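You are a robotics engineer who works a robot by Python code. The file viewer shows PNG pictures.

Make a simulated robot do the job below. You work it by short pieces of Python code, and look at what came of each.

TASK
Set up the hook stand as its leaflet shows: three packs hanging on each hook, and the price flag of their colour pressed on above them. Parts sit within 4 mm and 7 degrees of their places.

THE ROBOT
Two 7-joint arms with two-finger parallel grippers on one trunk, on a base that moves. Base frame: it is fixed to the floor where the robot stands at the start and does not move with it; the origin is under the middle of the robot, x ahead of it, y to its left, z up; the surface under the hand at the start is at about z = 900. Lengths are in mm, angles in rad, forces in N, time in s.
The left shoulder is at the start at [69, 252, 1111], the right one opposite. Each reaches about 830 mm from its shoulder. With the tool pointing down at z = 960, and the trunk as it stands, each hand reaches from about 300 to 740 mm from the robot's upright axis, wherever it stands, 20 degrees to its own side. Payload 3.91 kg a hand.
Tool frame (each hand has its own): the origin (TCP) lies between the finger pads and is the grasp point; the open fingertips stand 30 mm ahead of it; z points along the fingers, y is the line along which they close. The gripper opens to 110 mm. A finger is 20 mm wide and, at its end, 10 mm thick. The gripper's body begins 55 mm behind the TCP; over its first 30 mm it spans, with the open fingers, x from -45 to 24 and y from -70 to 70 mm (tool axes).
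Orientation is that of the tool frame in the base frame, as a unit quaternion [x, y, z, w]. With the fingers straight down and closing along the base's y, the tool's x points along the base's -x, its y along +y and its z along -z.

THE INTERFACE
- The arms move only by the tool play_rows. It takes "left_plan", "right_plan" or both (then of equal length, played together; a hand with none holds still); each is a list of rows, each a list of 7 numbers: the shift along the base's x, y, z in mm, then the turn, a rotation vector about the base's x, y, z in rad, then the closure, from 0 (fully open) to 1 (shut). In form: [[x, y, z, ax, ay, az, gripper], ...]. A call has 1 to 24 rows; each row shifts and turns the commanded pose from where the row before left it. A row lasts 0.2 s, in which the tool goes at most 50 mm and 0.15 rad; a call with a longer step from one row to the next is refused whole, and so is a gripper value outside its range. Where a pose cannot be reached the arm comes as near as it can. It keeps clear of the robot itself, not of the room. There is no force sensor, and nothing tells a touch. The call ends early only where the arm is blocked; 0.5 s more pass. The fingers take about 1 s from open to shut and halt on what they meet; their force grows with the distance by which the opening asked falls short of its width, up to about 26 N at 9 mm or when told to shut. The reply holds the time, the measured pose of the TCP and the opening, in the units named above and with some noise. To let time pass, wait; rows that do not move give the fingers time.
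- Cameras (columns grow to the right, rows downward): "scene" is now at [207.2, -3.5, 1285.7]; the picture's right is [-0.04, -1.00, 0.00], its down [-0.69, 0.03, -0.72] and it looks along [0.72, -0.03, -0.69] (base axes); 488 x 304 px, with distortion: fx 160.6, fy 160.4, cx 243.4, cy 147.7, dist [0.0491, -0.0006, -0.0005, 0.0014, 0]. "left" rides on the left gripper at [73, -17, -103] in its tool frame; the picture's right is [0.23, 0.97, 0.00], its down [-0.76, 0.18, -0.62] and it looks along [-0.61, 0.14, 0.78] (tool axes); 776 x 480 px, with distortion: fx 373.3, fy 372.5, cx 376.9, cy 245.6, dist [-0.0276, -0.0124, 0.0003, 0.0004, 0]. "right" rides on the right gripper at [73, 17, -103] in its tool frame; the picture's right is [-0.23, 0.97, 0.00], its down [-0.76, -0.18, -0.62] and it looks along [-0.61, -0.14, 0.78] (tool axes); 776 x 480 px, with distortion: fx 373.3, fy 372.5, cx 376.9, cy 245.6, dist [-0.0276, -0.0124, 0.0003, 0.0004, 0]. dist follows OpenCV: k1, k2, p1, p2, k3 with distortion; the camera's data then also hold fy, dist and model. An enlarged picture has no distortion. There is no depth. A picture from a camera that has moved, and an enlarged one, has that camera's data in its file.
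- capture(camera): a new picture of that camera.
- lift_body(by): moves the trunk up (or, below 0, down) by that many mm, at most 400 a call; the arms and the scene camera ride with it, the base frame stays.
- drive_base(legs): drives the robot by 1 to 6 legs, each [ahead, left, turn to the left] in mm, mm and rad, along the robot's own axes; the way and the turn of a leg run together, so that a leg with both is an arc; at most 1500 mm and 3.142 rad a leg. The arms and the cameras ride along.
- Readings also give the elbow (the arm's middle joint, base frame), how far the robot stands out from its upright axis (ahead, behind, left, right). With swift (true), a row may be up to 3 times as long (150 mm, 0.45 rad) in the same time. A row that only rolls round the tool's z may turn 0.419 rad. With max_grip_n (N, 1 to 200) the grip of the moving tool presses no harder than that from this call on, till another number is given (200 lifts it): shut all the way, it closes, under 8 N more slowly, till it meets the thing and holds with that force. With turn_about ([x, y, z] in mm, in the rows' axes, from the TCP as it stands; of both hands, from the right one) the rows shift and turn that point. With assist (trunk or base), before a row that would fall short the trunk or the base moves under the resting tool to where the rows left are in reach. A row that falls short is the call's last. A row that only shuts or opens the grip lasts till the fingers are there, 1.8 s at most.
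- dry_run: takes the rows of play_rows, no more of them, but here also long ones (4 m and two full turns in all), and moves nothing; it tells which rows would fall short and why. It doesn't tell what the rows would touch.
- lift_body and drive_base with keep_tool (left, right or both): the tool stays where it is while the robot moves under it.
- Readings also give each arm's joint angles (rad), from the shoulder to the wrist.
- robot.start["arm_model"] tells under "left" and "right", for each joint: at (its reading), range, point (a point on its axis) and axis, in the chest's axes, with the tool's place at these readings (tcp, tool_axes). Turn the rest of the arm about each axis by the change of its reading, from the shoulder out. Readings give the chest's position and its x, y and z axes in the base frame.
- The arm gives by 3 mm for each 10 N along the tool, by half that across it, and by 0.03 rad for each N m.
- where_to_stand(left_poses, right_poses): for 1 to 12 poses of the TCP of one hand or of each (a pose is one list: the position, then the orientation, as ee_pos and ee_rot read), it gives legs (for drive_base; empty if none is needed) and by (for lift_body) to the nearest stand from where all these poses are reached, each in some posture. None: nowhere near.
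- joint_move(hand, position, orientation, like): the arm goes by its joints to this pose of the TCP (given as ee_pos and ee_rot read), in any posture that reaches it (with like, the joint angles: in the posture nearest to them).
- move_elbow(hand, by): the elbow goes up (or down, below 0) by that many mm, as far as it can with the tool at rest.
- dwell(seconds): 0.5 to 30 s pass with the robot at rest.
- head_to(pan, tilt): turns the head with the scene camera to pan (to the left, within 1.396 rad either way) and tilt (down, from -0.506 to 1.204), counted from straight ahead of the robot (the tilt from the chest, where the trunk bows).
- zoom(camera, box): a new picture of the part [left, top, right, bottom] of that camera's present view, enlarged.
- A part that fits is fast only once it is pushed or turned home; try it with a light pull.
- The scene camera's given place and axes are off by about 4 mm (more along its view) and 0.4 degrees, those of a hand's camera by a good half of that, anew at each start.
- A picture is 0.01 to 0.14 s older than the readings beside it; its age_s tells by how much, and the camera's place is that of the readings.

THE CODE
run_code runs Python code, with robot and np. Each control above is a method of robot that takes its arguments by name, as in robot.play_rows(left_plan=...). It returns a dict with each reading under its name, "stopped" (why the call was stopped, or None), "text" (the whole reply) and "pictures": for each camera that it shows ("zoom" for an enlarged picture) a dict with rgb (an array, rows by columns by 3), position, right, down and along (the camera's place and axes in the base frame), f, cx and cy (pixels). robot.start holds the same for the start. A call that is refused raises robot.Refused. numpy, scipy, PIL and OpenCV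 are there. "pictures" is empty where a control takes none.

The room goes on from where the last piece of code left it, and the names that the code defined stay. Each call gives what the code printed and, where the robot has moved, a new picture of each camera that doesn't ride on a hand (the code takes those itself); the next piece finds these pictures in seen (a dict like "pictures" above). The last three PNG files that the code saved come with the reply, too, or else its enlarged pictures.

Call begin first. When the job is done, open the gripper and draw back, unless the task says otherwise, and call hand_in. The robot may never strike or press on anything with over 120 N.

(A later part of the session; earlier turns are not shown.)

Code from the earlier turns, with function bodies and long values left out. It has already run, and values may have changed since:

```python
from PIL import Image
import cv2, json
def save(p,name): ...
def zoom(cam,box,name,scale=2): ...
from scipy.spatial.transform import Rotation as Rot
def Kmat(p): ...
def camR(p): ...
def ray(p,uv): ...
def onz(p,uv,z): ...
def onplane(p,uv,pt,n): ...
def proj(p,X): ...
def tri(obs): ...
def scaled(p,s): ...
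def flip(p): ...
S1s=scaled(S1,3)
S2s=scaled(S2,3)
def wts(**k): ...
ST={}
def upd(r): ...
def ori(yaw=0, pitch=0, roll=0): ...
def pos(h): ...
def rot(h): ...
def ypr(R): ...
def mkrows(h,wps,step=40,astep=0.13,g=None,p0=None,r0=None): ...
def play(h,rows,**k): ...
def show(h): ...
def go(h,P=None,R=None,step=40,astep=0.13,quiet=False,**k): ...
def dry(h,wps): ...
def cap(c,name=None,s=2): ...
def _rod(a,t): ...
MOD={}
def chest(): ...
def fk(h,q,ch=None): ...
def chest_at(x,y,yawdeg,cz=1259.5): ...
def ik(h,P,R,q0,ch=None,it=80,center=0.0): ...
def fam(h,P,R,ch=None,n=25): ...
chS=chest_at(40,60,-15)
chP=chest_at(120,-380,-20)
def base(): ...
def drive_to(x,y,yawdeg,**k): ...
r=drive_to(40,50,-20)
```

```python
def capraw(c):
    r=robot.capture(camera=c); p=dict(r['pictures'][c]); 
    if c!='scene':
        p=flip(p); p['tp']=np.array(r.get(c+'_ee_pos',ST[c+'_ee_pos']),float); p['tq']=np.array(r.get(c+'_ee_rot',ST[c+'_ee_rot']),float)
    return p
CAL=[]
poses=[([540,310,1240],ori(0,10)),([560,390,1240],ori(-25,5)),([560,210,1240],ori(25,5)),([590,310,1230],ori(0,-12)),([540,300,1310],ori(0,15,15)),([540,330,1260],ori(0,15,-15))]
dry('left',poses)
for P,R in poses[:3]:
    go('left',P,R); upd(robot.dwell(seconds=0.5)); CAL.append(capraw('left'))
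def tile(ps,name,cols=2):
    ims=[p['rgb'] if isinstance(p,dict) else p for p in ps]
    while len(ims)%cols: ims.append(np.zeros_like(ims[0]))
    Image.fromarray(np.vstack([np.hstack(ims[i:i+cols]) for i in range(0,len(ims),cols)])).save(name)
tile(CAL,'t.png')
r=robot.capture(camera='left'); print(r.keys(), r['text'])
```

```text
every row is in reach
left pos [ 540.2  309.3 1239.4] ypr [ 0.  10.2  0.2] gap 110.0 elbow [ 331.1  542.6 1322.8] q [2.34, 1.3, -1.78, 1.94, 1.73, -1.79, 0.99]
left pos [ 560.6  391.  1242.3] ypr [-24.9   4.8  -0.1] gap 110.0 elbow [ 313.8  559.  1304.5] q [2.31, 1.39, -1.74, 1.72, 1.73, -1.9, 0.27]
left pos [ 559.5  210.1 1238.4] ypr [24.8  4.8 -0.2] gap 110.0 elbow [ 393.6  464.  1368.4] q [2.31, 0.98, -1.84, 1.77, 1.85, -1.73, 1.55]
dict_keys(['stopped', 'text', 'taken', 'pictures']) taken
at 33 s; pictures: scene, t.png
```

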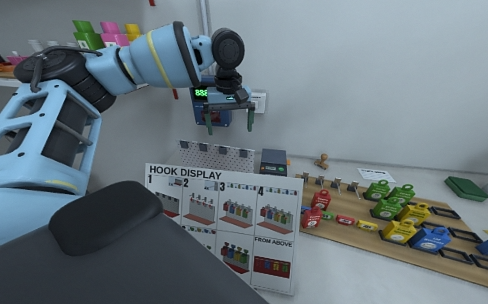

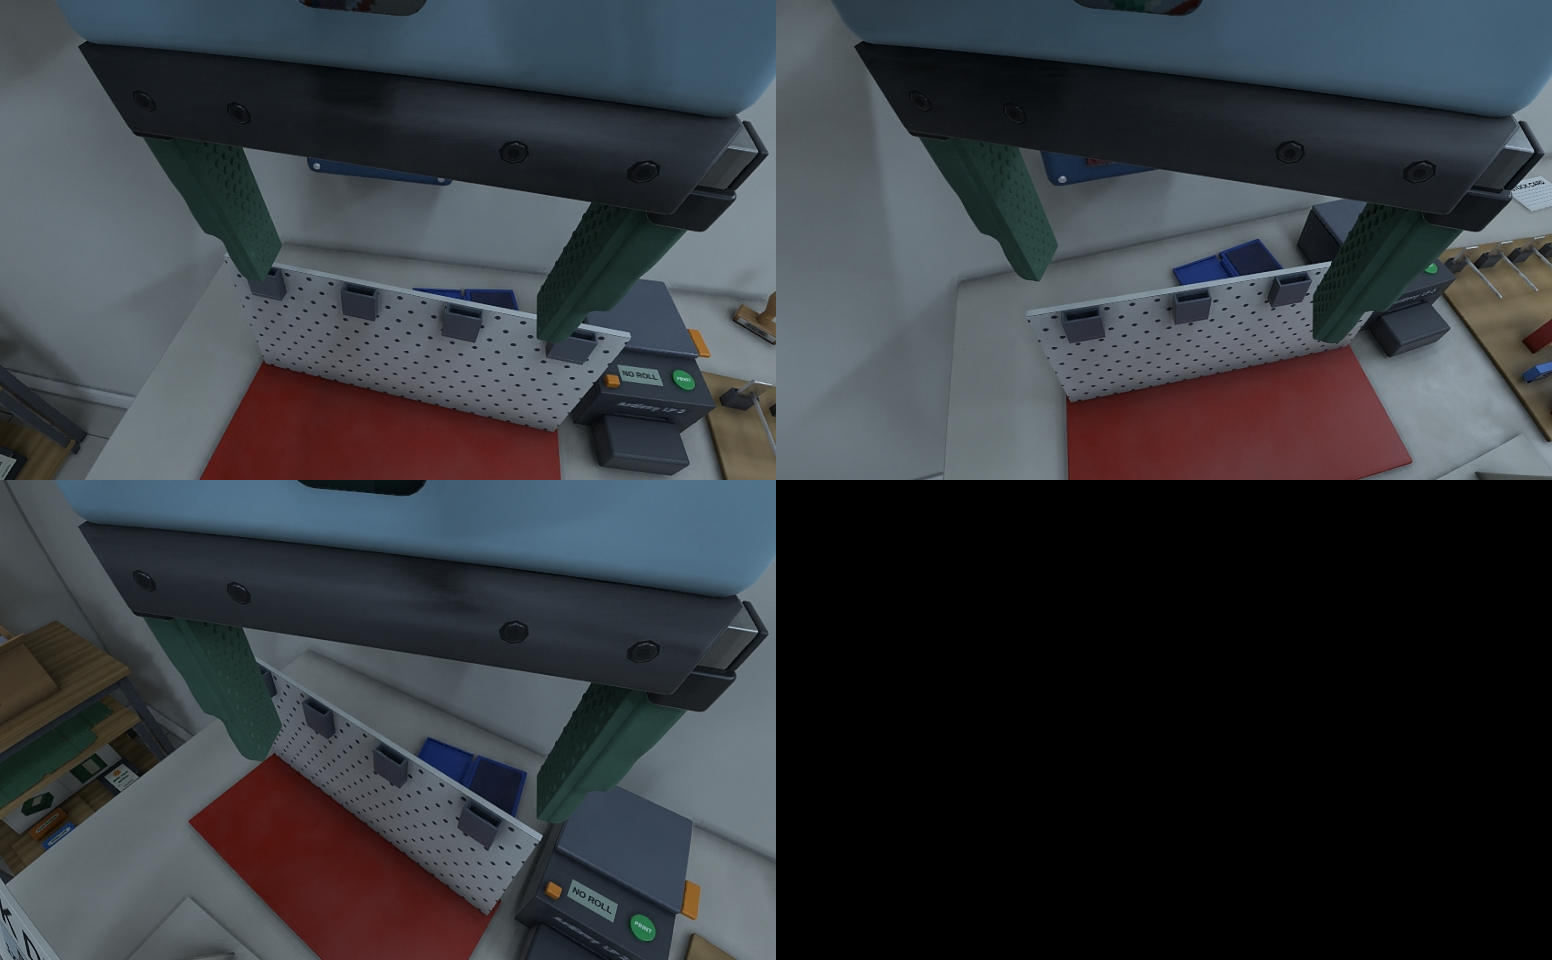

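```python
for P,R in poses[3:]+[([500,300,1250],ori(0,25)),([540,400,1260],ori(20,15)),([540,200,1260],ori(-30,15))]:
    go('left',P,R); upd(robot.dwell(seconds=0.5)); CAL.append(capraw('left'))
tile(CAL[3:],'t.png')
X=[]
for i in range(6):
    upd(robot.dwell(seconds=0.5)); p=capraw('left'); X.append(np.r_[pos('left'),ypr(rot('left')),p['position'],base()[:2]])
with np.printoptions(precision=2): print(np.array(X))
for p in CAL:
    Rt=Rot.from_quat(p['tq']); 
    with np.printoptions(precision=2): print(Rt.inv().apply(p['position']-p['tp']), Rot.from_matrix(Rt.as_matrix().T@camR(p)).as_euler('xyz',degrees=True))
```

```text
left pos [ 589.1  311.1 1229.3] ypr [ -0.2 -12.2  -0.1] gap 110.0 elbow [ 383.8  483.8 1345.8] q [2.24, 1.06, -1.86, 1.44, 1.95, -1.94, 0.75]
left pos [ 541.   301.1 1310.5] ypr [ 0.1 15.3 15.2] gap 110.0 elbow [ 349.   503.7 1381.5] q [2.54, 1.1, -1.88, 1.88, 1.68, -1.98, 0.98]
left pos [ 540.5  328.1 1261.1] ypr [ -0.1  15.1 -15.3] gap 110.0 elbow [ 297.7  569.  1298.3] q [2.46, 1.46, -1.79, 1.94, 1.81, -1.65, 0.91]
left pos [ 500.7  300.3 1249.8] ypr [ 0.3 24.8  0.4] gap 110.0 elbow [ 307.2  560.6 1314.6] q [2.45, 1.4, -1.78, 2.25, 1.59, -1.74, 1.15]
left pos [ 539.7  399.4 1258.1] ypr [20.  15.   0.2] gap 110.0 elbow [ 296.9  571.3 1297.5] q [2.4, 1.45, -1.76, 1.92, 1.58, -1.92, 1.11]
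left pos [ 540.3  202.2 1260.5] ypr [-29.8  14.9   0.2] gap 110.0 elbow [ 372.1  492.9 1352.6] q [2.24, 1.09, -1.68, 1.93, 1.78, -1.64, 0.68]
[[ 540.3   201.9  1260.4   -29.95   15.16   -0.23  447.7   236.2  1340.3    44.1    47.4 ]
 [ 540.3   201.9  1260.4   -29.95   15.16   -0.23  447.7   236.2  1340.4    44.1    47.4 ]
 [ 540.3   201.8  1260.4   -29.95   15.16   -0.23  447.7   236.2  1340.4    44.1    47.4 ]
 [ 540.3   201.8  1260.4   -29.95   15.16   -0.23  447.7   236.2  1340.4    44.1    47.4 ]
 [ 540.3   201.8  1260.4   -29.94   15.13   -0.12  447.6   236.2  1340.4    44.1    47.4 ]
 [ 540.3   201.8  1260.4   -29.95   15.16   -0.23  447.7   236.2  1340.4    44.1    47.4 ]]
[  71.98  -16.01 -103.57] [  38.38    0.06 -103.18]
[  72.03  -16.76 -102.77] [  38.46    0.1  -102.97]
[  72.53  -17.34 -101.87] [  38.7    -0.14 -103.2 ]
[  72.81  -16.92 -103.06] [  38.58    0.04 -103.09]
[  72.24  -18.11 -102.35] [  38.49   -0.01 -103.14]
[  72.43  -16.42 -102.79] [  38.63   -0.11 -103.22]
[  73.14  -17.28 -101.06] [  38.62   -0.1  -103.15]
[  72.74  -18.19 -102.09] [  38.69   -0.12 -103.28]
[  73.22  -16.79 -102.56] [  38.66   -0.08 -103.05]
at 47 s; pictures: scene, t.png
```

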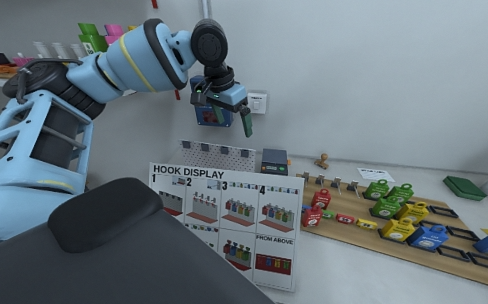

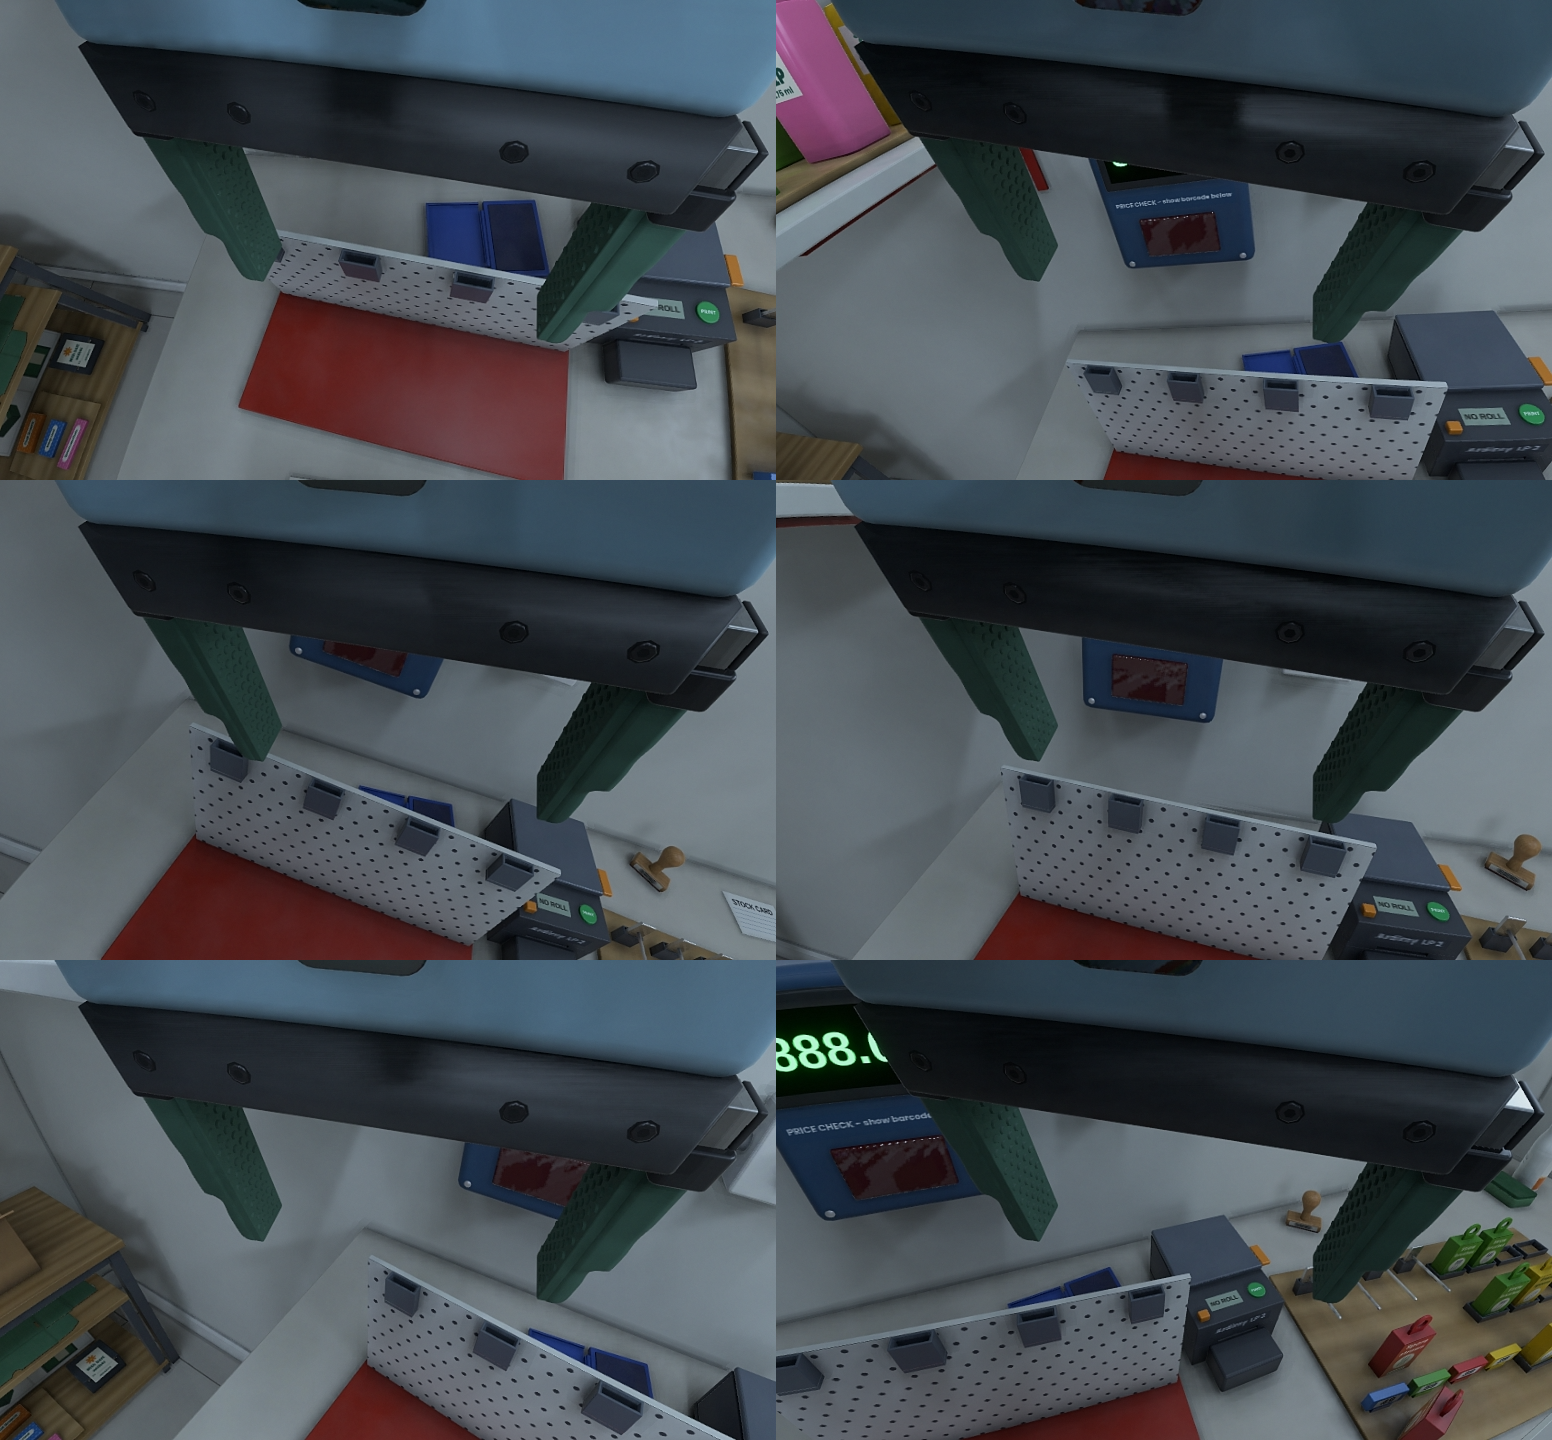

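```python
TL,e1=tri([(CAL[1],(250,315)),(CAL[6],(226,290)),(CAL[7],(369,300))])
TR,e2=tri([(CAL[0],(630,337)),(CAL[2],(541,358)),(CAL[6],(601,367)),(CAL[8],(414,319))])
BL,e3=tri([(CAL[0],(265,362)),(CAL[1],(293,402)),(CAL[6],(244,415))])
BR,e4=tri([(CAL[0],(555,431)),(CAL[2],(487,435)),(CAL[8],(401,423))])
print(TL,e1,TR,e2,BL,e3,BR,e4)
def rectify(p,O,U,V,ur,vr,s=3):
    us=np.arange(ur[0],ur[1],1/s); vs=np.arange(vr[0],vr[1],1/s)
    g=O+us[None,:,None]*U+vs[:,None,None]*V
    c=(g.reshape(-1,3)-p['position'])@camR(p); z=c[:,2]; x=c[:,0]/z; y=c[:,1]/z
    if 'dist' in p:
        k1,k2,p1,p2,k3=p['dist']; r2=x*x+y*y; f=1+k1*r2+k2*r2**2
        x,y=x*f+2*p1*x*y+p2*(r2+2*x*x), y*f+p1*(r2+2*y*y)+2*p2*x*y
    mx=(p['f']*x+p['cx']); my=(p.get('fy',p['f'])*y+p['cy']); mx[z<=0]=-1
    return cv2.remap(p['rgb'],mx.reshape(g.shape[:2]).astype('f4'),my.reshape(g.shape[:2]).astype('f4'),cv2.INTER_CUBIC)
U=(TR-TL);U[2]=0;U/=np.linalg.norm(U); V=np.array([0,0,-1.])
tile([rectify(CAL[i],TL,U,V,(-20,360),(-20,220),2) for i in (0,1,6,8)],'t.png')
```

```text
[ 644.8  484.2 1089.3] [1.7 0.4 1.5] [ 642.9  146.9 1093.3] [1.7 0.7 1.  2.1] [642.2 483.9 912.3] [1.  0.6 0.8] [640.2 147.4 915.9] [1.5 0.8 2.2]
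at 47 s; pictures: t.png
```

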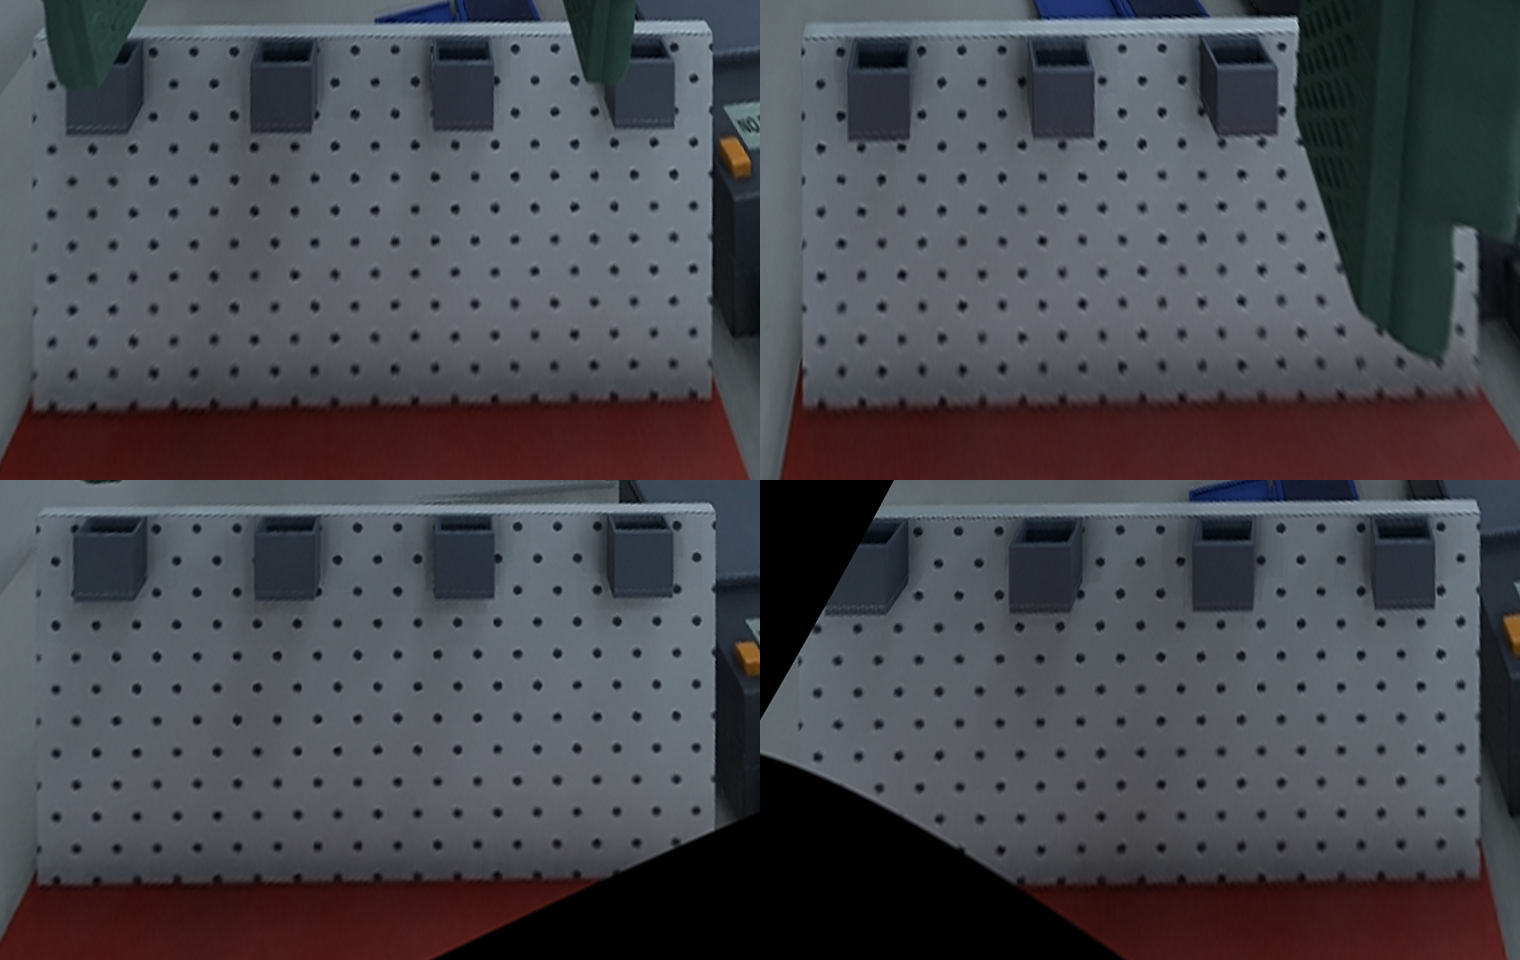

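```python
from scipy.optimize import least_squares
from scipy import ndimage as ndi
def find_holes(p,O,U,V,pu=20.0,pv=16.0,tol=4.5):
    s=3; ur=(-10,350); vr=(-10,180)
    im=rectify(p,O,U,V,ur,vr,s).astype(float); g=im.mean(2)
    bg=ndi.grey_closing(ndi.gaussian_filter(g,1.5),size=(27,27)); bg=ndi.gaussian_filter(bg,4)
    d=(bg-ndi.gaussian_filter(g,1))/np.maximum(bg,10)
    lab,n=ndi.label(d>0.22); out=[]
    for k,sl in enumerate(ndi.find_objects(lab)):
        m=lab[sl]==k+1; a=m.sum()/s/s; hh,ww=np.array(m.shape)/s
        if not(9<a<40 and 3<ww<7.5 and 3<hh<9): continue
        w=(d[sl]-0.15)*m; cy,cx=ndi.center_of_mass(w); cy+=sl[0].start; cx+=sl[1].start
        # surround must be neutral and even
        ang=np.linspace(0,2*np.pi,16,endpoint=False); ys=np.clip((cy+6.5*s*np.sin(ang)).astype(int),0,g.shape[0]-1); xs=np.clip((cx+6.5*s*np.cos(ang)).astype(int),0,g.shape[1]-1)
        ring=g[ys,xs]
        if ring.min()<0.8*np.median(ring) or np.median(ring)<40: continue
        c=im[ys,xs].mean(0)
        if (c.max()-c.min())/c.mean()>0.25: continue
        u=cx/s+ur[0]; v=cy/s+vr[0]; j=round(v/pv); i=round((u-pu/2*(j%2))/pu)
        du,dv=u-(i*pu+pu/2*(j%2)),v-j*pv
        if abs(du)<tol and abs(dv)<tol+1 and 0<=j<=10 and 5<u<335: out.append((i+0.5*(j%2),j,*proj(p,O+u*U+v*V)[0]))
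    return np.array(out).reshape(-1,4)
O=TL-2.5*U+3.5*V
HO=[find_holes(p,O,U,V) for p in CAL]; print([len(h) for h in HO])
def corr(p,x):
    # correction of the camera in its own frame
    q=dict(p); R=camR(p); q['position']=np.array(p['position'])+R@x[:3]; R2=R@Rot.from_rotvec(x[3:6]/1000).as_matrix()
    q['right'],q['down'],q['along']=R2.T; return q
def gridpts(h,b,pu=20,pv=16):
    Rb=Rot.from_rotvec(b[3:6]/1000).as_matrix(); return b[:3]+np.outer(h[:,0]*pu,Rb@U)+np.outer(h[:,1]*pv,Rb@V)
def res(x,cams=CAL):
    return np.concatenate([(proj(corr(p,x[:6]),gridpts(h,x[6:12],x[12],x[13]))-h[:,2:]).ravel() for p,h in zip(cams,HO) if len(h)])
x0=np.r_[np.zeros(6),O,0,0,0,20,16]
sol=least_squares(res,x0,loss='soft_l1',f_scale=0.5)
with np.printoptions(precision=2): print(sol.x, 'rms',np.sqrt(np.mean(res(sol.x)**2)), np.sqrt(np.mean(res(x0)**2)))
# per-view PnP
for p,h in zip(CAL,HO):
    if len(h)<15: continue
    pc=corr(p,sol.x[:6]); X=gridpts(h,sol.x[6:12],sol.x[12],sol.x[13])
    s2=least_squares(lambda y:(proj(corr(pc,y),X)-h[:,2:]).ravel(),np.zeros(6),loss='soft_l1',f_scale=0.3)
    pp=corr(pc,s2.x); Rt=Rot.from_quat(p['tq'])
    with np.printoptions(precision=2): print(len(h),s2.x,'rms %.2f'%np.sqrt(np.mean(s2.fun**2)), Rt.inv().apply(pp['position']-p['tp']))
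```

```text
[146, 109, 104, 49, 140, 146, 151, 82, 134]
[  -0.74    2.9    -3.12   -0.37    3.45    0.56  639.15  484.09 1085.22   -1.1    -2.72    4.13   19.96   15.95] rms 0.39725726681650575 1.3417568208968544
146 [ 0.62  0.27 -0.24  0.84  1.29  0.76] rms 0.06 [  76.46  -16.94 -104.24]
109 [ 0.83  0.72  1.01  0.17 -2.94  1.54] rms 0.07 [  76.06  -17.77 -102.18]
104 [-0.19 -1.33  0.02 -2.21 -0.28 -0.15] rms 0.05 [  75.83  -17.16 -103.31]
49 [ 0.21 -0.53  0.98 -1.    0.24  0.49] rms 0.17 [  76.03  -17.13 -103.25]
140 [ 0.45 -0.02 -0.67  1.43 -0.72  0.61] rms 0.06 [  76.8   -18.87 -103.52]
146 [-0.08  0.    0.51 -1.47  1.19  1.86] rms 0.05 [  76.41  -16.51 -103.02]
151 [-0.21 -0.6  -0.13 -1.14 -0.39 -0.19] rms 0.04 [  77.08  -17.23 -102.16]
82 [-1.22 -0.38  0.13 -1.43  2.91 -0.38] rms 0.05 [  76.92  -17.16 -102.85]
134 [ 0.81 -0.15  0.52 -0.82 -2.    0.72] rms 0.06 [  76.88  -17.72 -102.87]
at 47 s; pictures: none, as the robot has not moved
```

```python
# per-view camera poses in the board frame (X into board, Y left, Z up; origin at hole 0,0)
def boardpts(h): return np.c_[np.zeros(len(h)),-20*h[:,0],-16*h[:,1]]
def setpose(p,t,R):
    q=dict(p); q['position']=np.array(t,float); q['right'],q['down'],q['along']=R.T; return q
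def Rz(a): return _rod(np.array([0,0,1.]),a)
yaw0=np.arctan2(U[0],-U[1])+sol.x[11]/1000
def to_board(p,Ob,yb): return setpose(p,Rz(-yb)@(p['position']-Ob),Rz(-yb)@camR(p))
PB=[]
for p,h in zip(CAL,HO):
    pb=to_board(corr(p,sol.x[:6]),sol.x[6:9],yaw0); X=boardpts(h)
    s2=least_squares(lambda y:(proj(corr(pb,y),X)-h[:,2:]).ravel(),np.zeros(6),loss='soft_l1',f_scale=0.3); PB.append(corr(pb,s2.x))
def r2(x):
    out=[]
    for p,pb in zip(CAL,PB):
        if p is CAL[3]: w=0.5
        else: w=1
        t=Rz(x[9])@pb['position']+x[6:9]; R=Rz(x[9])@camR(pb)
        pc=corr(p,x[:6]); out+=list(w*(pc['position']-t)/0.5)+list(w*Rot.from_matrix(camR(pc)@R.T).as_rotvec()*1000/1.5)
        Rt=Rot.from_quat(p['tq']).as_matrix()
        Rtc=Rot.from_rotvec(x[13:16]).as_matrix()
        out+=list(w*(t-R@Rtc.T@x[10:13]-p['tp'])/0.5)+list(w*Rot.from_matrix(Rt@Rtc@R.T).as_rotvec()*1000/1.8)
    return np.array(out)
Rt=Rot.from_quat(CAL[0]['tq']).as_matrix()
x0=np.r_[sol.x[:9],yaw0,76,-17,-103,Rot.from_matrix(Rt.T@camR(CAL[0])).as_rotvec()]
s3=least_squares(r2,x0); cov=np.linalg.inv(s3.jac.T@s3.jac)
with np.printoptions(precision=3): print(s3.x,np.sqrt(np.diag(cov)),np.sqrt(np.mean(s3.fun**2)),np.degrees(s3.x[9]))
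CORR={'left':s3.x[:6].copy()}; OB=s3.x[6:9].copy(); YB=s3.x[9]; TTC=s3.x[10:13].copy(); RTC=Rot.from_rotvec(s3.x[13:16]).as_matrix()
def toolcam(p): return setpose(p,TTC,RTC)
def draw(p,lines,col=(255,255,0),img=None):
    im=p['rgb'].copy() if img is None else img
    for L in lines:
        uv=proj(p,L)
        if len(uv)==1: cv2.circle(im,tuple(np.round(uv[0]*16).astype(int)),3*16,col,1,cv2.LINE_AA,4)
        else: cv2.polylines(im,[np.round(uv*16).astype(np.int32)],False,col,1,cv2.LINE_AA,4)
    return im
p=toolcam(scaled(CAL[4],2))
Image.fromarray(draw(p,[[(10,y,-50),(10,y,30),(-10,y,30),(-10,y,-50)] for y in (-55,55)])).save('t.png')
```

```text
[  -0.338   -0.025   -3.671   -3.763    2.221    2.28   639.949  484.877 1086.933   -0.001   74.834  -17.298 -105.289    0.476   -0.599   -1.721] [0.414 0.584 0.54  0.526 1.154 0.995 0.459 0.407 0.677 0.001 0.419 0.421 0.681 0.001 0.001 0.001] 0.7698339351077458 -0.08305021842364177
at 47 s; pictures: t.png
```

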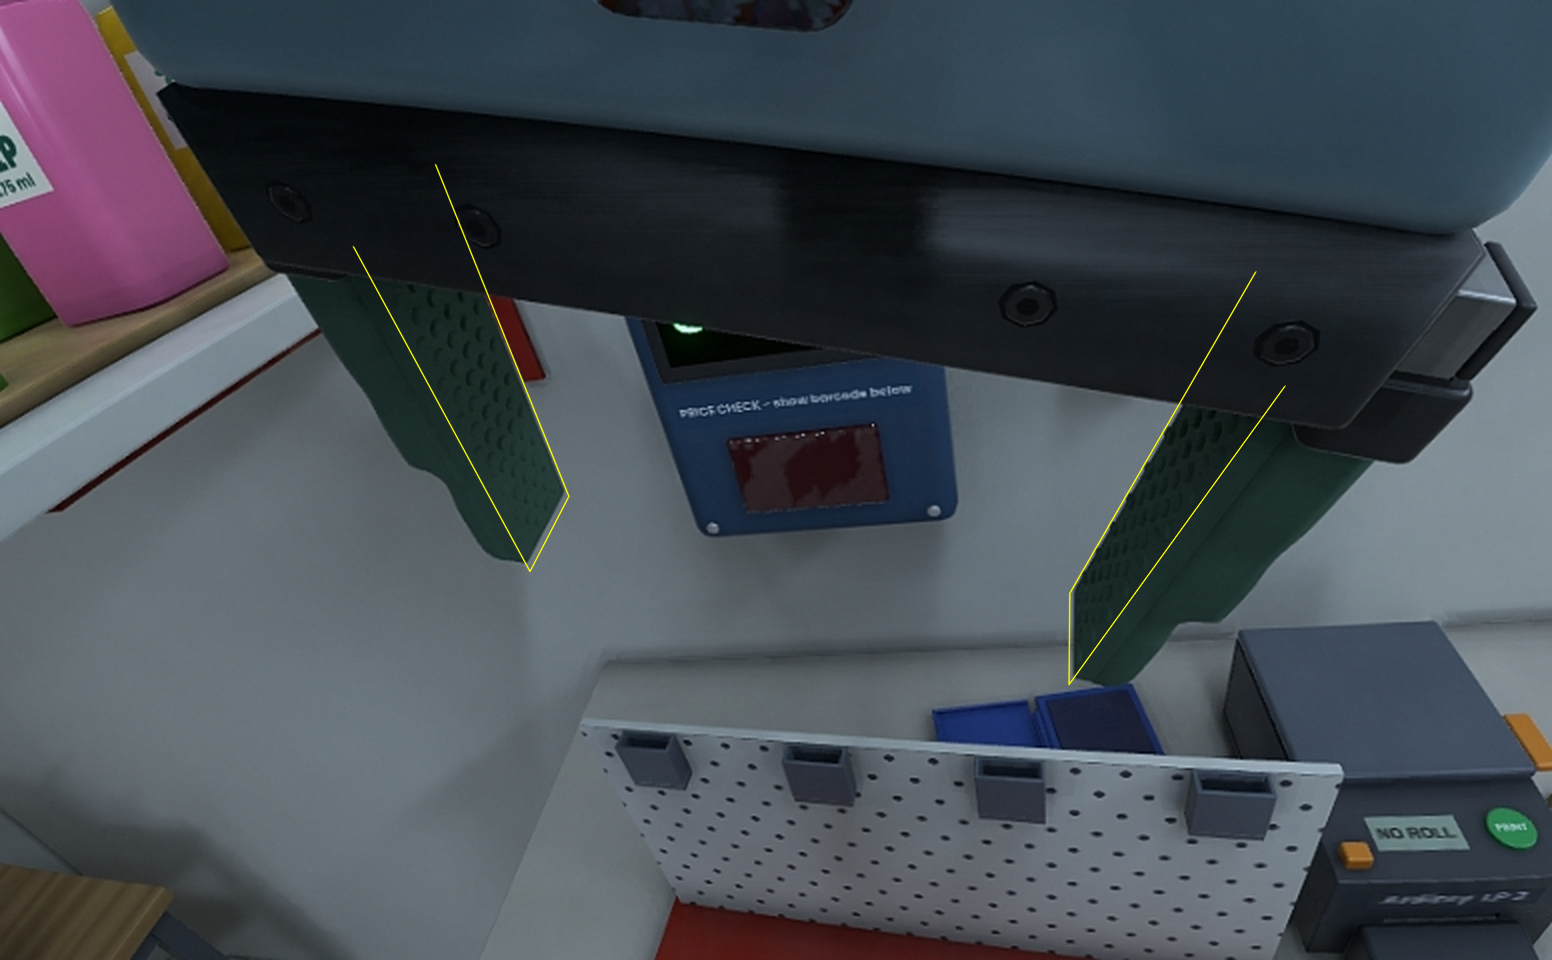

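```python
def rb(x,free):
    out=[]
    for i,(pb,h) in enumerate(zip(PB,HO)):
        q=corr(pb,x[6*i:6*i+6]); e=x[54:]
        if free: q['f']=q['f']+e[1];q['fy']=q['fy']+e[2];q['cx']=q['cx']+e[3];q['cy']=q['cy']+e[4]
        X=np.c_[np.zeros(len(h)),-20*h[:,0],-(16+e[0])*h[:,1]]
        out.append((proj(q,X)-h[:,2:]).ravel())
    return np.concatenate(out)
for free in (1,0):
    s=least_squares(rb,np.zeros(59 if free else 55),args=(free,),loss='soft_l1',f_scale=0.15)
    with np.printoptions(precision=3): print(s.x[54:],np.sqrt(np.mean(s.fun**2)))
PV=16+s.x[54]; PB2=[corr(pb,s.x[6*i:6*i+6]) for i,pb in enumerate(PB)]
def r3(x):
    out=[]
    for p,pb in zip(CAL,PB2):
        w=0.5 if p is CAL[3] else 1
        t=Rz(x[9])@pb['position']*x[16]+x[6:9]; R=Rz(x[9])@camR(pb)
        pc=corr(p,x[:6]); out+=list(w*(pc['position']-t)/0.5)+list(w*Rot.from_matrix(camR(pc)@R.T).as_rotvec()*1000/1.5)
        Rt=Rot.from_quat(p['tq']).as_matrix(); Rtc=Rot.from_rotvec(x[13:16]).as_matrix()
        out+=list(w*(t-R@Rtc.T@x[10:13]-p['tp'])/0.5)+list(w*Rot.from_matrix(Rt@Rtc@R.T).as_rotvec()*1000/1.8)
    return np.array(out)
s4=least_squares(r3,np.r_[s3.x,1]); cov=np.linalg.inv(s4.jac.T@s4.jac)
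with np.printoptions(precision=3): print(s4.x,np.sqrt(np.diag(cov)),np.sqrt(np.mean(s4.fun**2)))
```

```text
[-0.005  0.038  0.183  0.492  0.724] 0.062401604738184915
[0.013] 0.06354349640468977
[  -0.307    0.022   -3.456   -4.152    2.089    2.228  639.785  484.728 1086.929   -0.001   74.732  -17.305 -105.092    0.476   -0.599   -1.722    0.999] [0.415 0.59  0.591 0.526 1.155 0.996 0.499 0.536 0.714 0.001 0.428 0.422 0.722 0.001 0.001 0.001 0.002] 0.7700114301465671
at 47 s; pictures: none, as the robot has not moved
```

```python
def B2W(X): return np.array(X,float)@Rz(YB).T+OB
def W2B(X): return (np.array(X,float)-OB)@Rz(YB)
UB=Rz(YB)@np.array([0,-1.,0]); VB=np.array([0,0,-1.])
def board_pnp(p,verbose=True,minn=12):
    q=p
    for it in range(2):
        h=find_holes(q,OB,UB,VB,tol=4.5 if it==0 else 2)
        if len(h)<minn:
            if verbose: print('pnp: only',len(h))
            return p,False
        X=B2W(boardpts(h))
        def f(y): return np.r_[(proj(corr(p,y),X)-h[:,2:]).ravel()/0.12,y[:3]/1.0,y[3:]/2.5]
        s=least_squares(f,np.zeros(6),loss='soft_l1',f_scale=2); q=corr(p,s.x)
    if verbose:
        with np.printoptions(precision=2): print('pnp n',len(h),'shift',q['position']-p['position'],'rms %.2f'%(np.sqrt(np.mean(s.fun[:-6]**2))*0.12))
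    return q,True
def shot(c='left',pnp=False,verbose=True):
    p=capraw(c)
    if c in CORR: p=corr(p,CORR[c])
    p['cam']=c
    if pnp: p,ok=board_pnp(p,verbose); p['pnp']=ok
    return p
def zoomat(p,X=None,half=60,uv=None):
    c=p['cam']; H,W=p['rgb'].shape[:2]
    u,v=proj(p,X)[0] if uv is None else uv
    if c!='scene': u,v=W-1-u,H-1-v
    hw,hh=half,half*H/W
    u=np.clip(u,hw,W-hw); v=np.clip(v,hh,H-hh)
    z=dict(robot.zoom(camera=c,box=[int(round(u-hw)),int(round(v-hh)),int(round(u+hw)),int(round(v+hh))])['pictures']['zoom'])
    if c!='scene': z=flip(z)
    z=setpose(z,p['position'],camR(p)); z['cam']=c
    for k in ('tp','tq'):
        if k in p: z[k]=p[k]
    return z
def toolpose(p):
    R=camR(p)@RTC.T; return p['position']-R@TTC,Rot.from_matrix(R)
go('left',[600,272,1200],ori(0,0)); go('left',[610,272,1150]); upd(robot.dwell(seconds=0.5))
C1=shot('left',True); print(toolpose(C1)[0],ypr(toolpose(C1)[1]))
Z1=zoomat(C1,[633,272,1082],70); save(scaled(Z1,2),'z1.png'); print(Z1['f'],Z1['rgb'].shape)
go('left',[650,272,1150],ori(0,-12)); upd(robot.dwell(seconds=0.5))
C2=shot('left',True)
Z2=zoomat(C2,[633,272,1082],70); save(scaled(Z2,2),'z2.png')
tile([C1,C2],'t.png')
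```

```text
left pos [ 599.3  272.3 1199.5] ypr [ 0.2 -0.3  0.3] gap 110.0 elbow [ 385.2  487.  1335. ] q [2.16, 1.07, -1.82, 1.61, 1.8, -1.73, 0.88]
left pos [ 609.5  270.8 1150.3] ypr [-0.  -0.2  0.1] gap 110.0 elbow [ 390.6  486.8 1318.3] q [2.12, 1.08, -1.88, 1.62, 1.76, -1.62, 0.87]
pnp n 137 shift [-0.35 -0.12  0.03] rms 0.07
[ 609.3  270.3 1150.6] [-0.  -0.3  0.2]
2062.3 (481, 776, 3)
left pos [ 650.7  270.7 1152.1] ypr [  0.  -12.2  -0.1] gap 110.0 elbow [ 425.5  430.6 1322.5] q [2.03, 0.88, -1.87, 1.19, 1.91, -1.77, 0.65]
pnp n 46 shift [0.37 0.2  0.63] rms 0.24
at 51 s; pictures: scene, z1.png, z2.png, t.png
```

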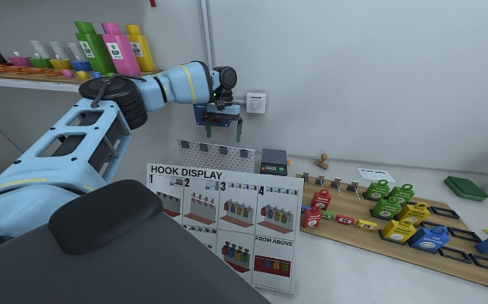

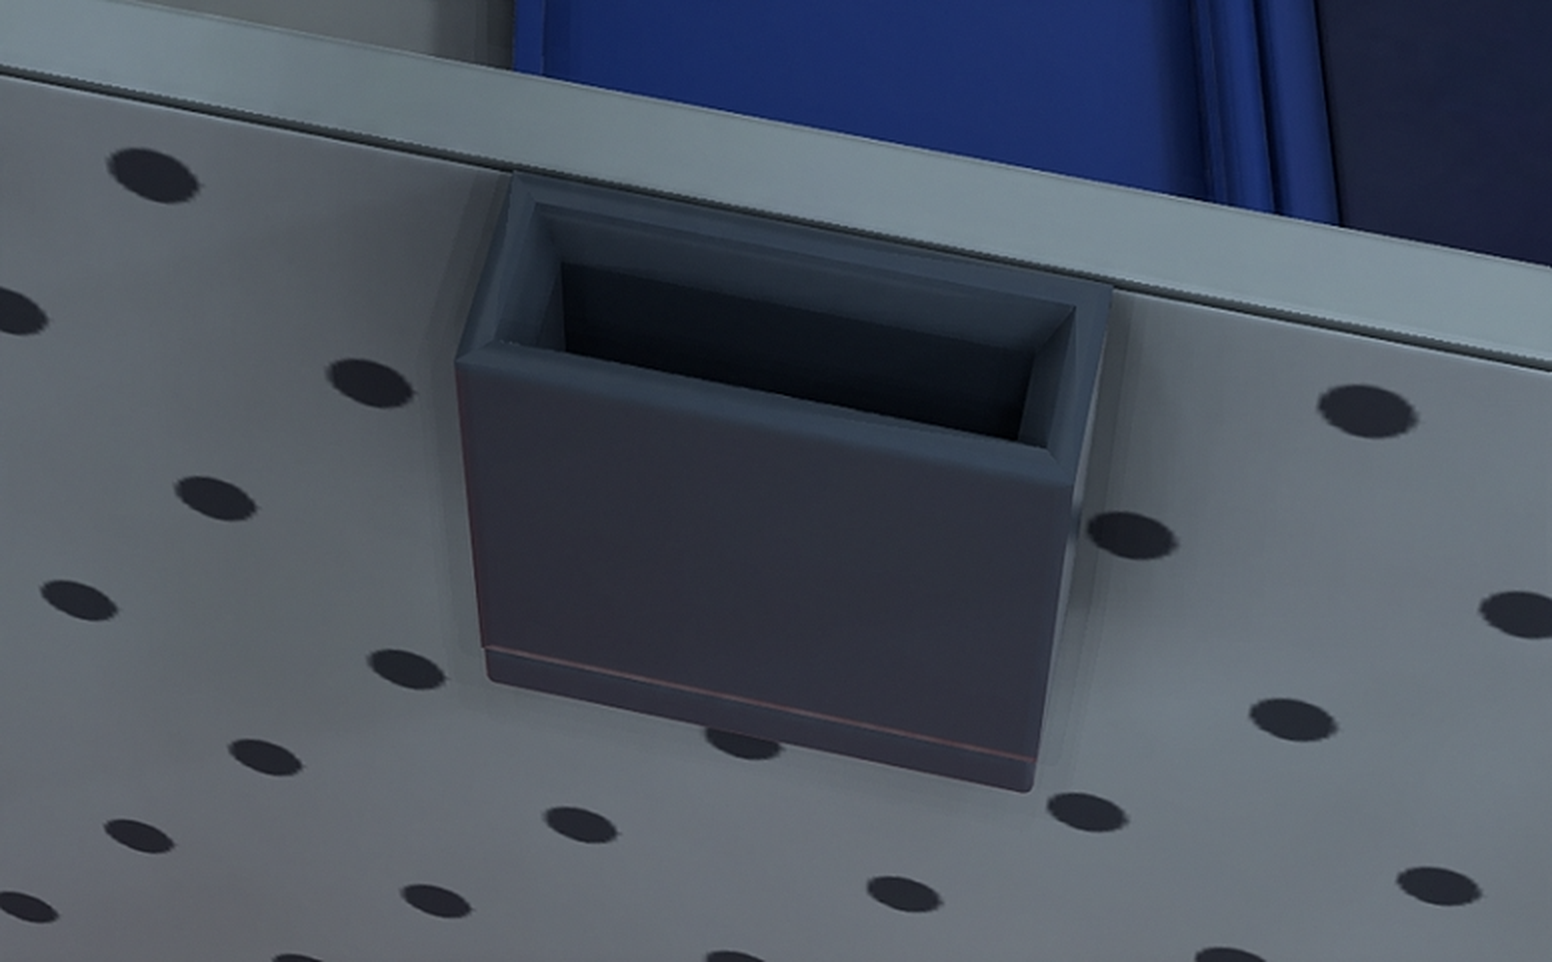

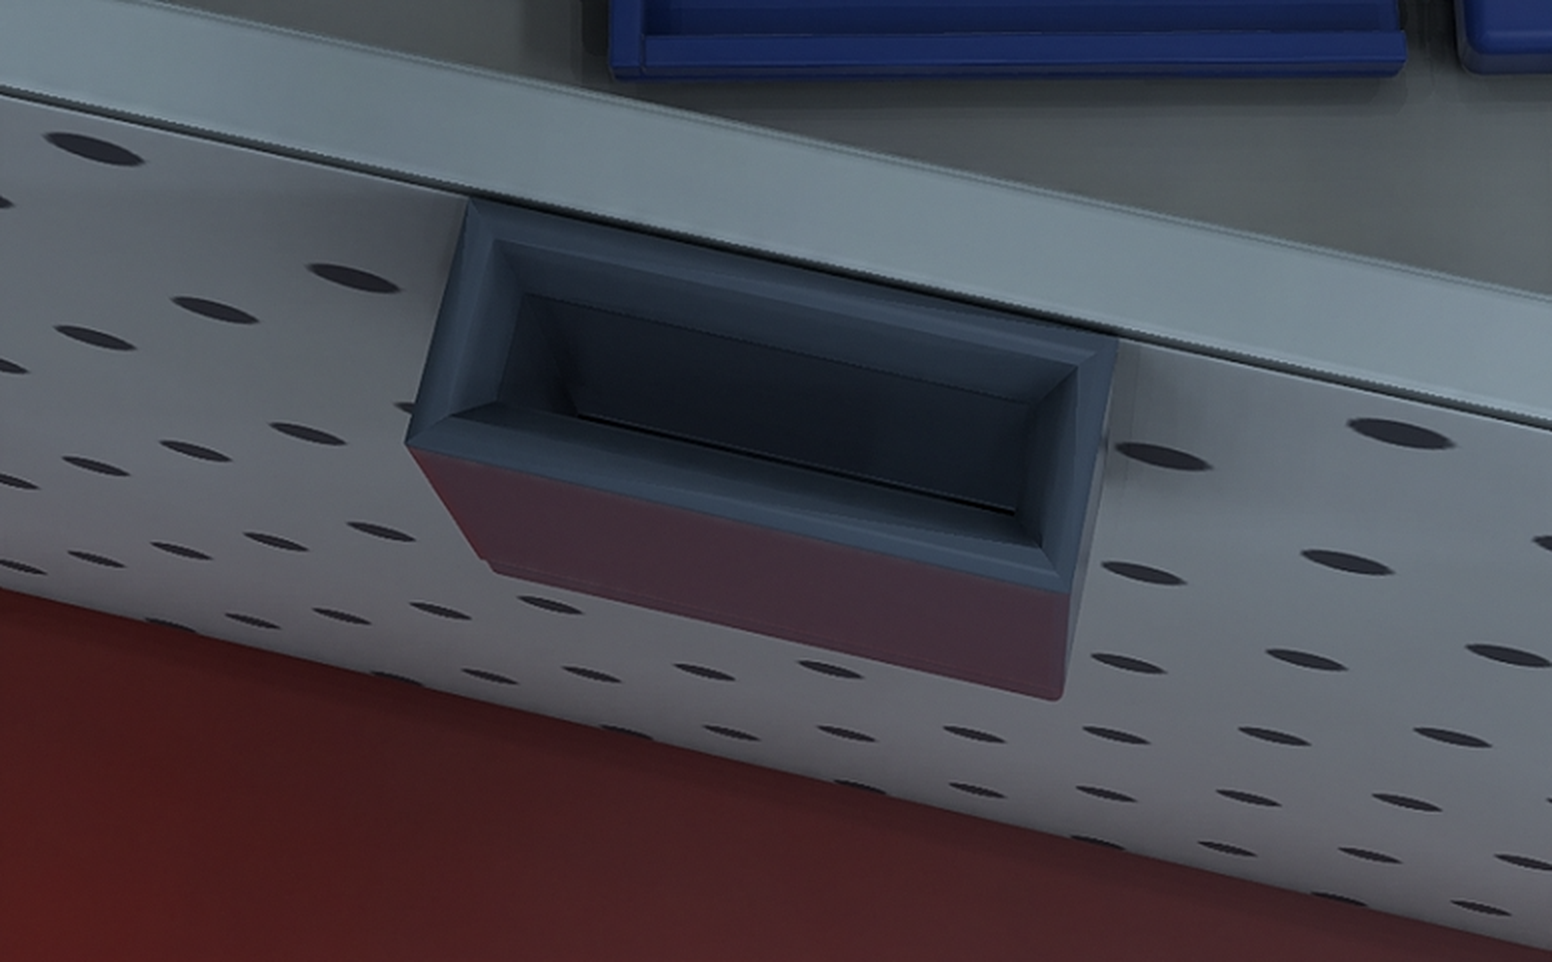

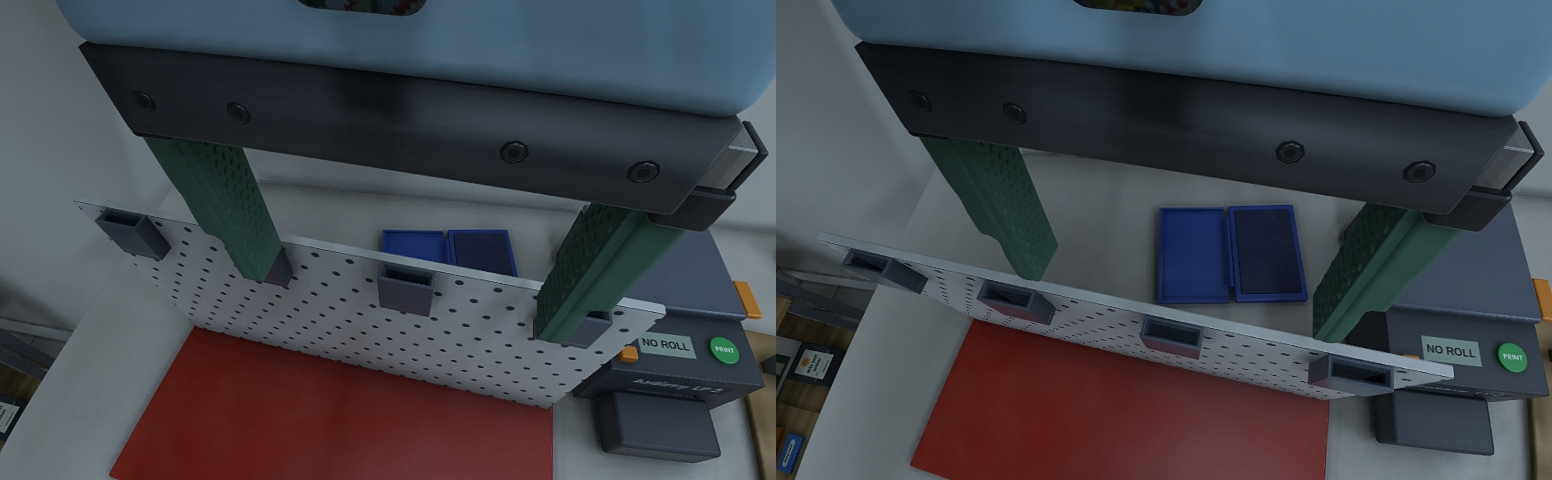

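```python
z1,z2=scaled(Z1,2),scaled(Z2,2)
for n,a,b in [('out BL',(513,173),(469,199)),('out BR',(1113,289),(1119,341)),('out FL',(456,362),(405,444)),('out FR',(1074,487),(1070,594)),
              ('ch BL',(535,204),(494,240)),('ch BR',(1076,307),(1078,366)),('ch FL',(497,343),(447,417)),('ch FR',(1047,450),(1043,548)),
              ('in BL',(562,263),(524,294)),('in BR',(1033,354),(1031,405)),('bot FL',(491,682),(494,572)),('bot FR',(1030,794),(1060,701))]:
    X,e=tri([(z1,a),(z2,b)]); print(n,W2B(X),e)
print('board top back', W2B(onz(z1,[(512,70),(1337,227)],OB[2]+6)),W2B(onz(z2,[(570,90),(1200,225)],OB[2]+6)))
top=rectify(C1,B2W([0,0,5.5]),UB,-Rz(YB)[:,0],(-10,350),(-15,25),4)
PBW=[setpose(p,B2W(p['position']),Rz(YB)@camR(p)) for p in PB]
tops=[top]+[rectify(p,B2W([0,0,5.5]),UB,-Rz(YB)[:,0],(-10,350),(-15,25),4) for p in (C2,PBW[1],PBW[2])]
for t in tops:
    for u in (34,124,214,304):
        cv2.line(t,((u+10)*4,0),((u+10)*4,160),(255,255,0),1)
tile(tops,'t.png',1)
```

```text
out BL [  -0.  -198.4    6.7] [0. 0.]
out BR [  -0.  -227.2    6.7] [0. 0.]
out FL [ -10.8 -198.5    6.9] [0. 0.]
out FR [ -10.7 -227.2    6.6] [0. 0.]
ch BL [  -1.5 -199.9    6.8] [0.1 0.1]
ch BR [  -1.5 -225.7    6.8] [0. 0.]
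ch FL [  -9.3 -200.     6.7] [0.1 0.1]
ch FR [  -9.1 -225.7    6.6] [0. 0.]
in BL [  -3.1 -201.5    4.6] [0. 0.]
in BR [  -3.  -224.     4.6] [0. 0.]
bot FL [ -10.6 -198.6  -25. ] [0. 0.]
bot FR [ -10.5 -227.   -25. ] [0. 0.]
board top back [[   6.3 -196.7    6. ]
 [   6.2 -236.9    6. ]] [[   5.8 -201.4    6. ]
 [   5.8 -229.6    6. ]]
at 51 s; pictures: t.png
```

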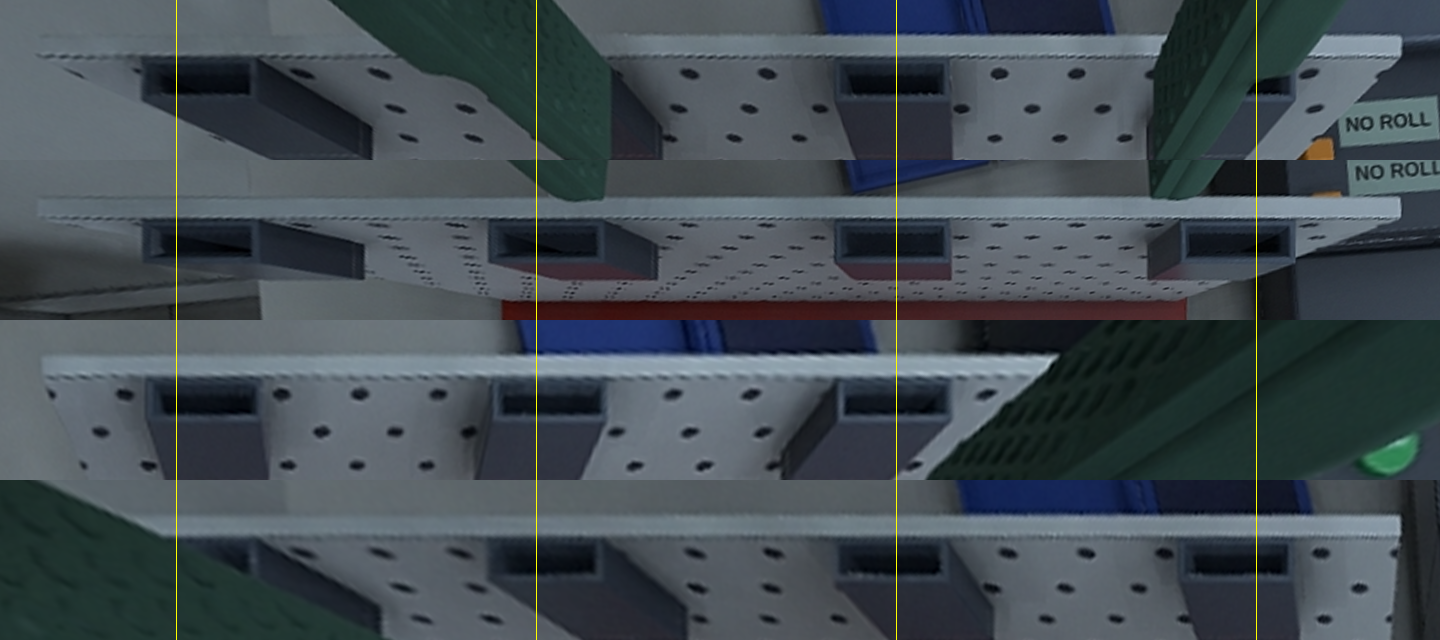

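```python
SOCK=[np.array([-5.4,-(169.8+86*k),6.7]) for k in (-1.5,-0.5,0.5,1.5)]
go('left',[600,272,1290],ori(0,0))
q0=np.array(ST['right_joint angles'])
way=[q0,np.array([-0.1,1.5,0.0,2.1,-0.74,1.3,-2.3]),np.array([-0.5,0.5,0.0,1.7,-0.74,0.8,-2.0]),np.array([-0.25,0.25,0.0,0.6,-0.74,0.2,-2.0])]
for a,b in zip(way[:-1],way[1:]):
    for t in np.linspace(0,1,5):
        P,R,pts,_=fk('right',a+(b-a)*t); print(P,'elbow',pts[3],'wrist',pts[5],'cam',P+R@np.array([73,17,-103]))
    print()
```

```text
left pos [ 599.4  273.7 1289.2] ypr [-0.1  0.5 -0.2] gap 110.0 elbow [ 382.4  470.  1373.4] q [2.3, 0.99, -1.79, 1.47, 1.87, -1.89, 0.84]
[ 196.2 -360.1 1300.9] elbow [-106.5 -421.9 1491.2] wrist [ 195.8 -359.8 1491. ] cam [ 133.1 -319.1 1403.7]
[ 196.2 -373.1 1243.9] elbow [-107.5 -467.1 1434.6] wrist [ 197.5 -420.1 1428. ] cam [ 139.2 -352.3 1355.9]
[ 192.4 -371.9 1183.6] elbow [-112.1 -497.9 1369.6] wrist [ 194.1 -462.9 1350.4] cam [ 142.2 -373.3 1300.7]
[ 185.  -355.9 1124.5] elbow [-120.8 -512.6 1299.9] wrist [ 184.6 -484.8 1264.1] cam [ 141.7 -380.5 1241.7]
[ 174.8 -325.5 1070.8] elbow [-133.7 -510.4 1229.5] wrist [ 169.1 -483.9 1175.6] cam [ 137.9 -373.6 1182.9]

[ 174.8 -325.5 1070.8] elbow [-133.7 -510.4 1229.5] wrist [ 169.1 -483.9 1175.6] cam [ 137.9 -373.6 1182.9]
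[ 199.3 -323.9 1020.6] elbow [-155.5 -485.3 1150.1] wrist [ 146.5 -494.1 1086.7] cam [ 150.7 -384.7 1121.5]
[ 209.8 -322.6  959.6] elbow [-182.4 -437.4 1082.9] wrist [ 109.9 -480.7  993.8] cam [ 151.2 -389.8 1050.7]
[ 202.5 -314.2  887.6] elbow [-210.5 -370.5 1033.4] wrist [  61.6 -440.5  905.5] cam [ 136.1 -383.2  971.6]
[ 175.7 -289.4  809.2] elbow [-234.8 -290.  1004.7] wrist [   6.5 -373.1  831. ] cam [ 104.3 -358.1  889.3]

[ 175.7 -289.4  809.2] elbow [-234.8 -290.  1004.7] wrist [   6.5 -373.1  831. ] cam [ 104.3 -358.1  889.3]
[ 149.  -341.2  704.5] elbow [-217.9 -276.4  988.1] wrist [ -24.6 -380.6  771.2] cam [  85.4 -391.6  802.7]
[  92.6 -370.9  608. ] elbow [-199. -263.  973.] wrist [ -61.4 -372.9  719.5] cam [  47.8 -408.9  721.1]
[  13.8 -372.8  527.9] elbow [-178.  -249.8  959.5] wrist [-100.4 -350.1  678.1] cam [  -4.1 -405.9  649.6]
[ -78.2 -346.4  472.4] elbow [-155.4 -236.8  948. ] wrist [-138.7 -314.1  649.7] cam [ -64.6 -382.   594. ]
at 52 s; pictures: scene
```

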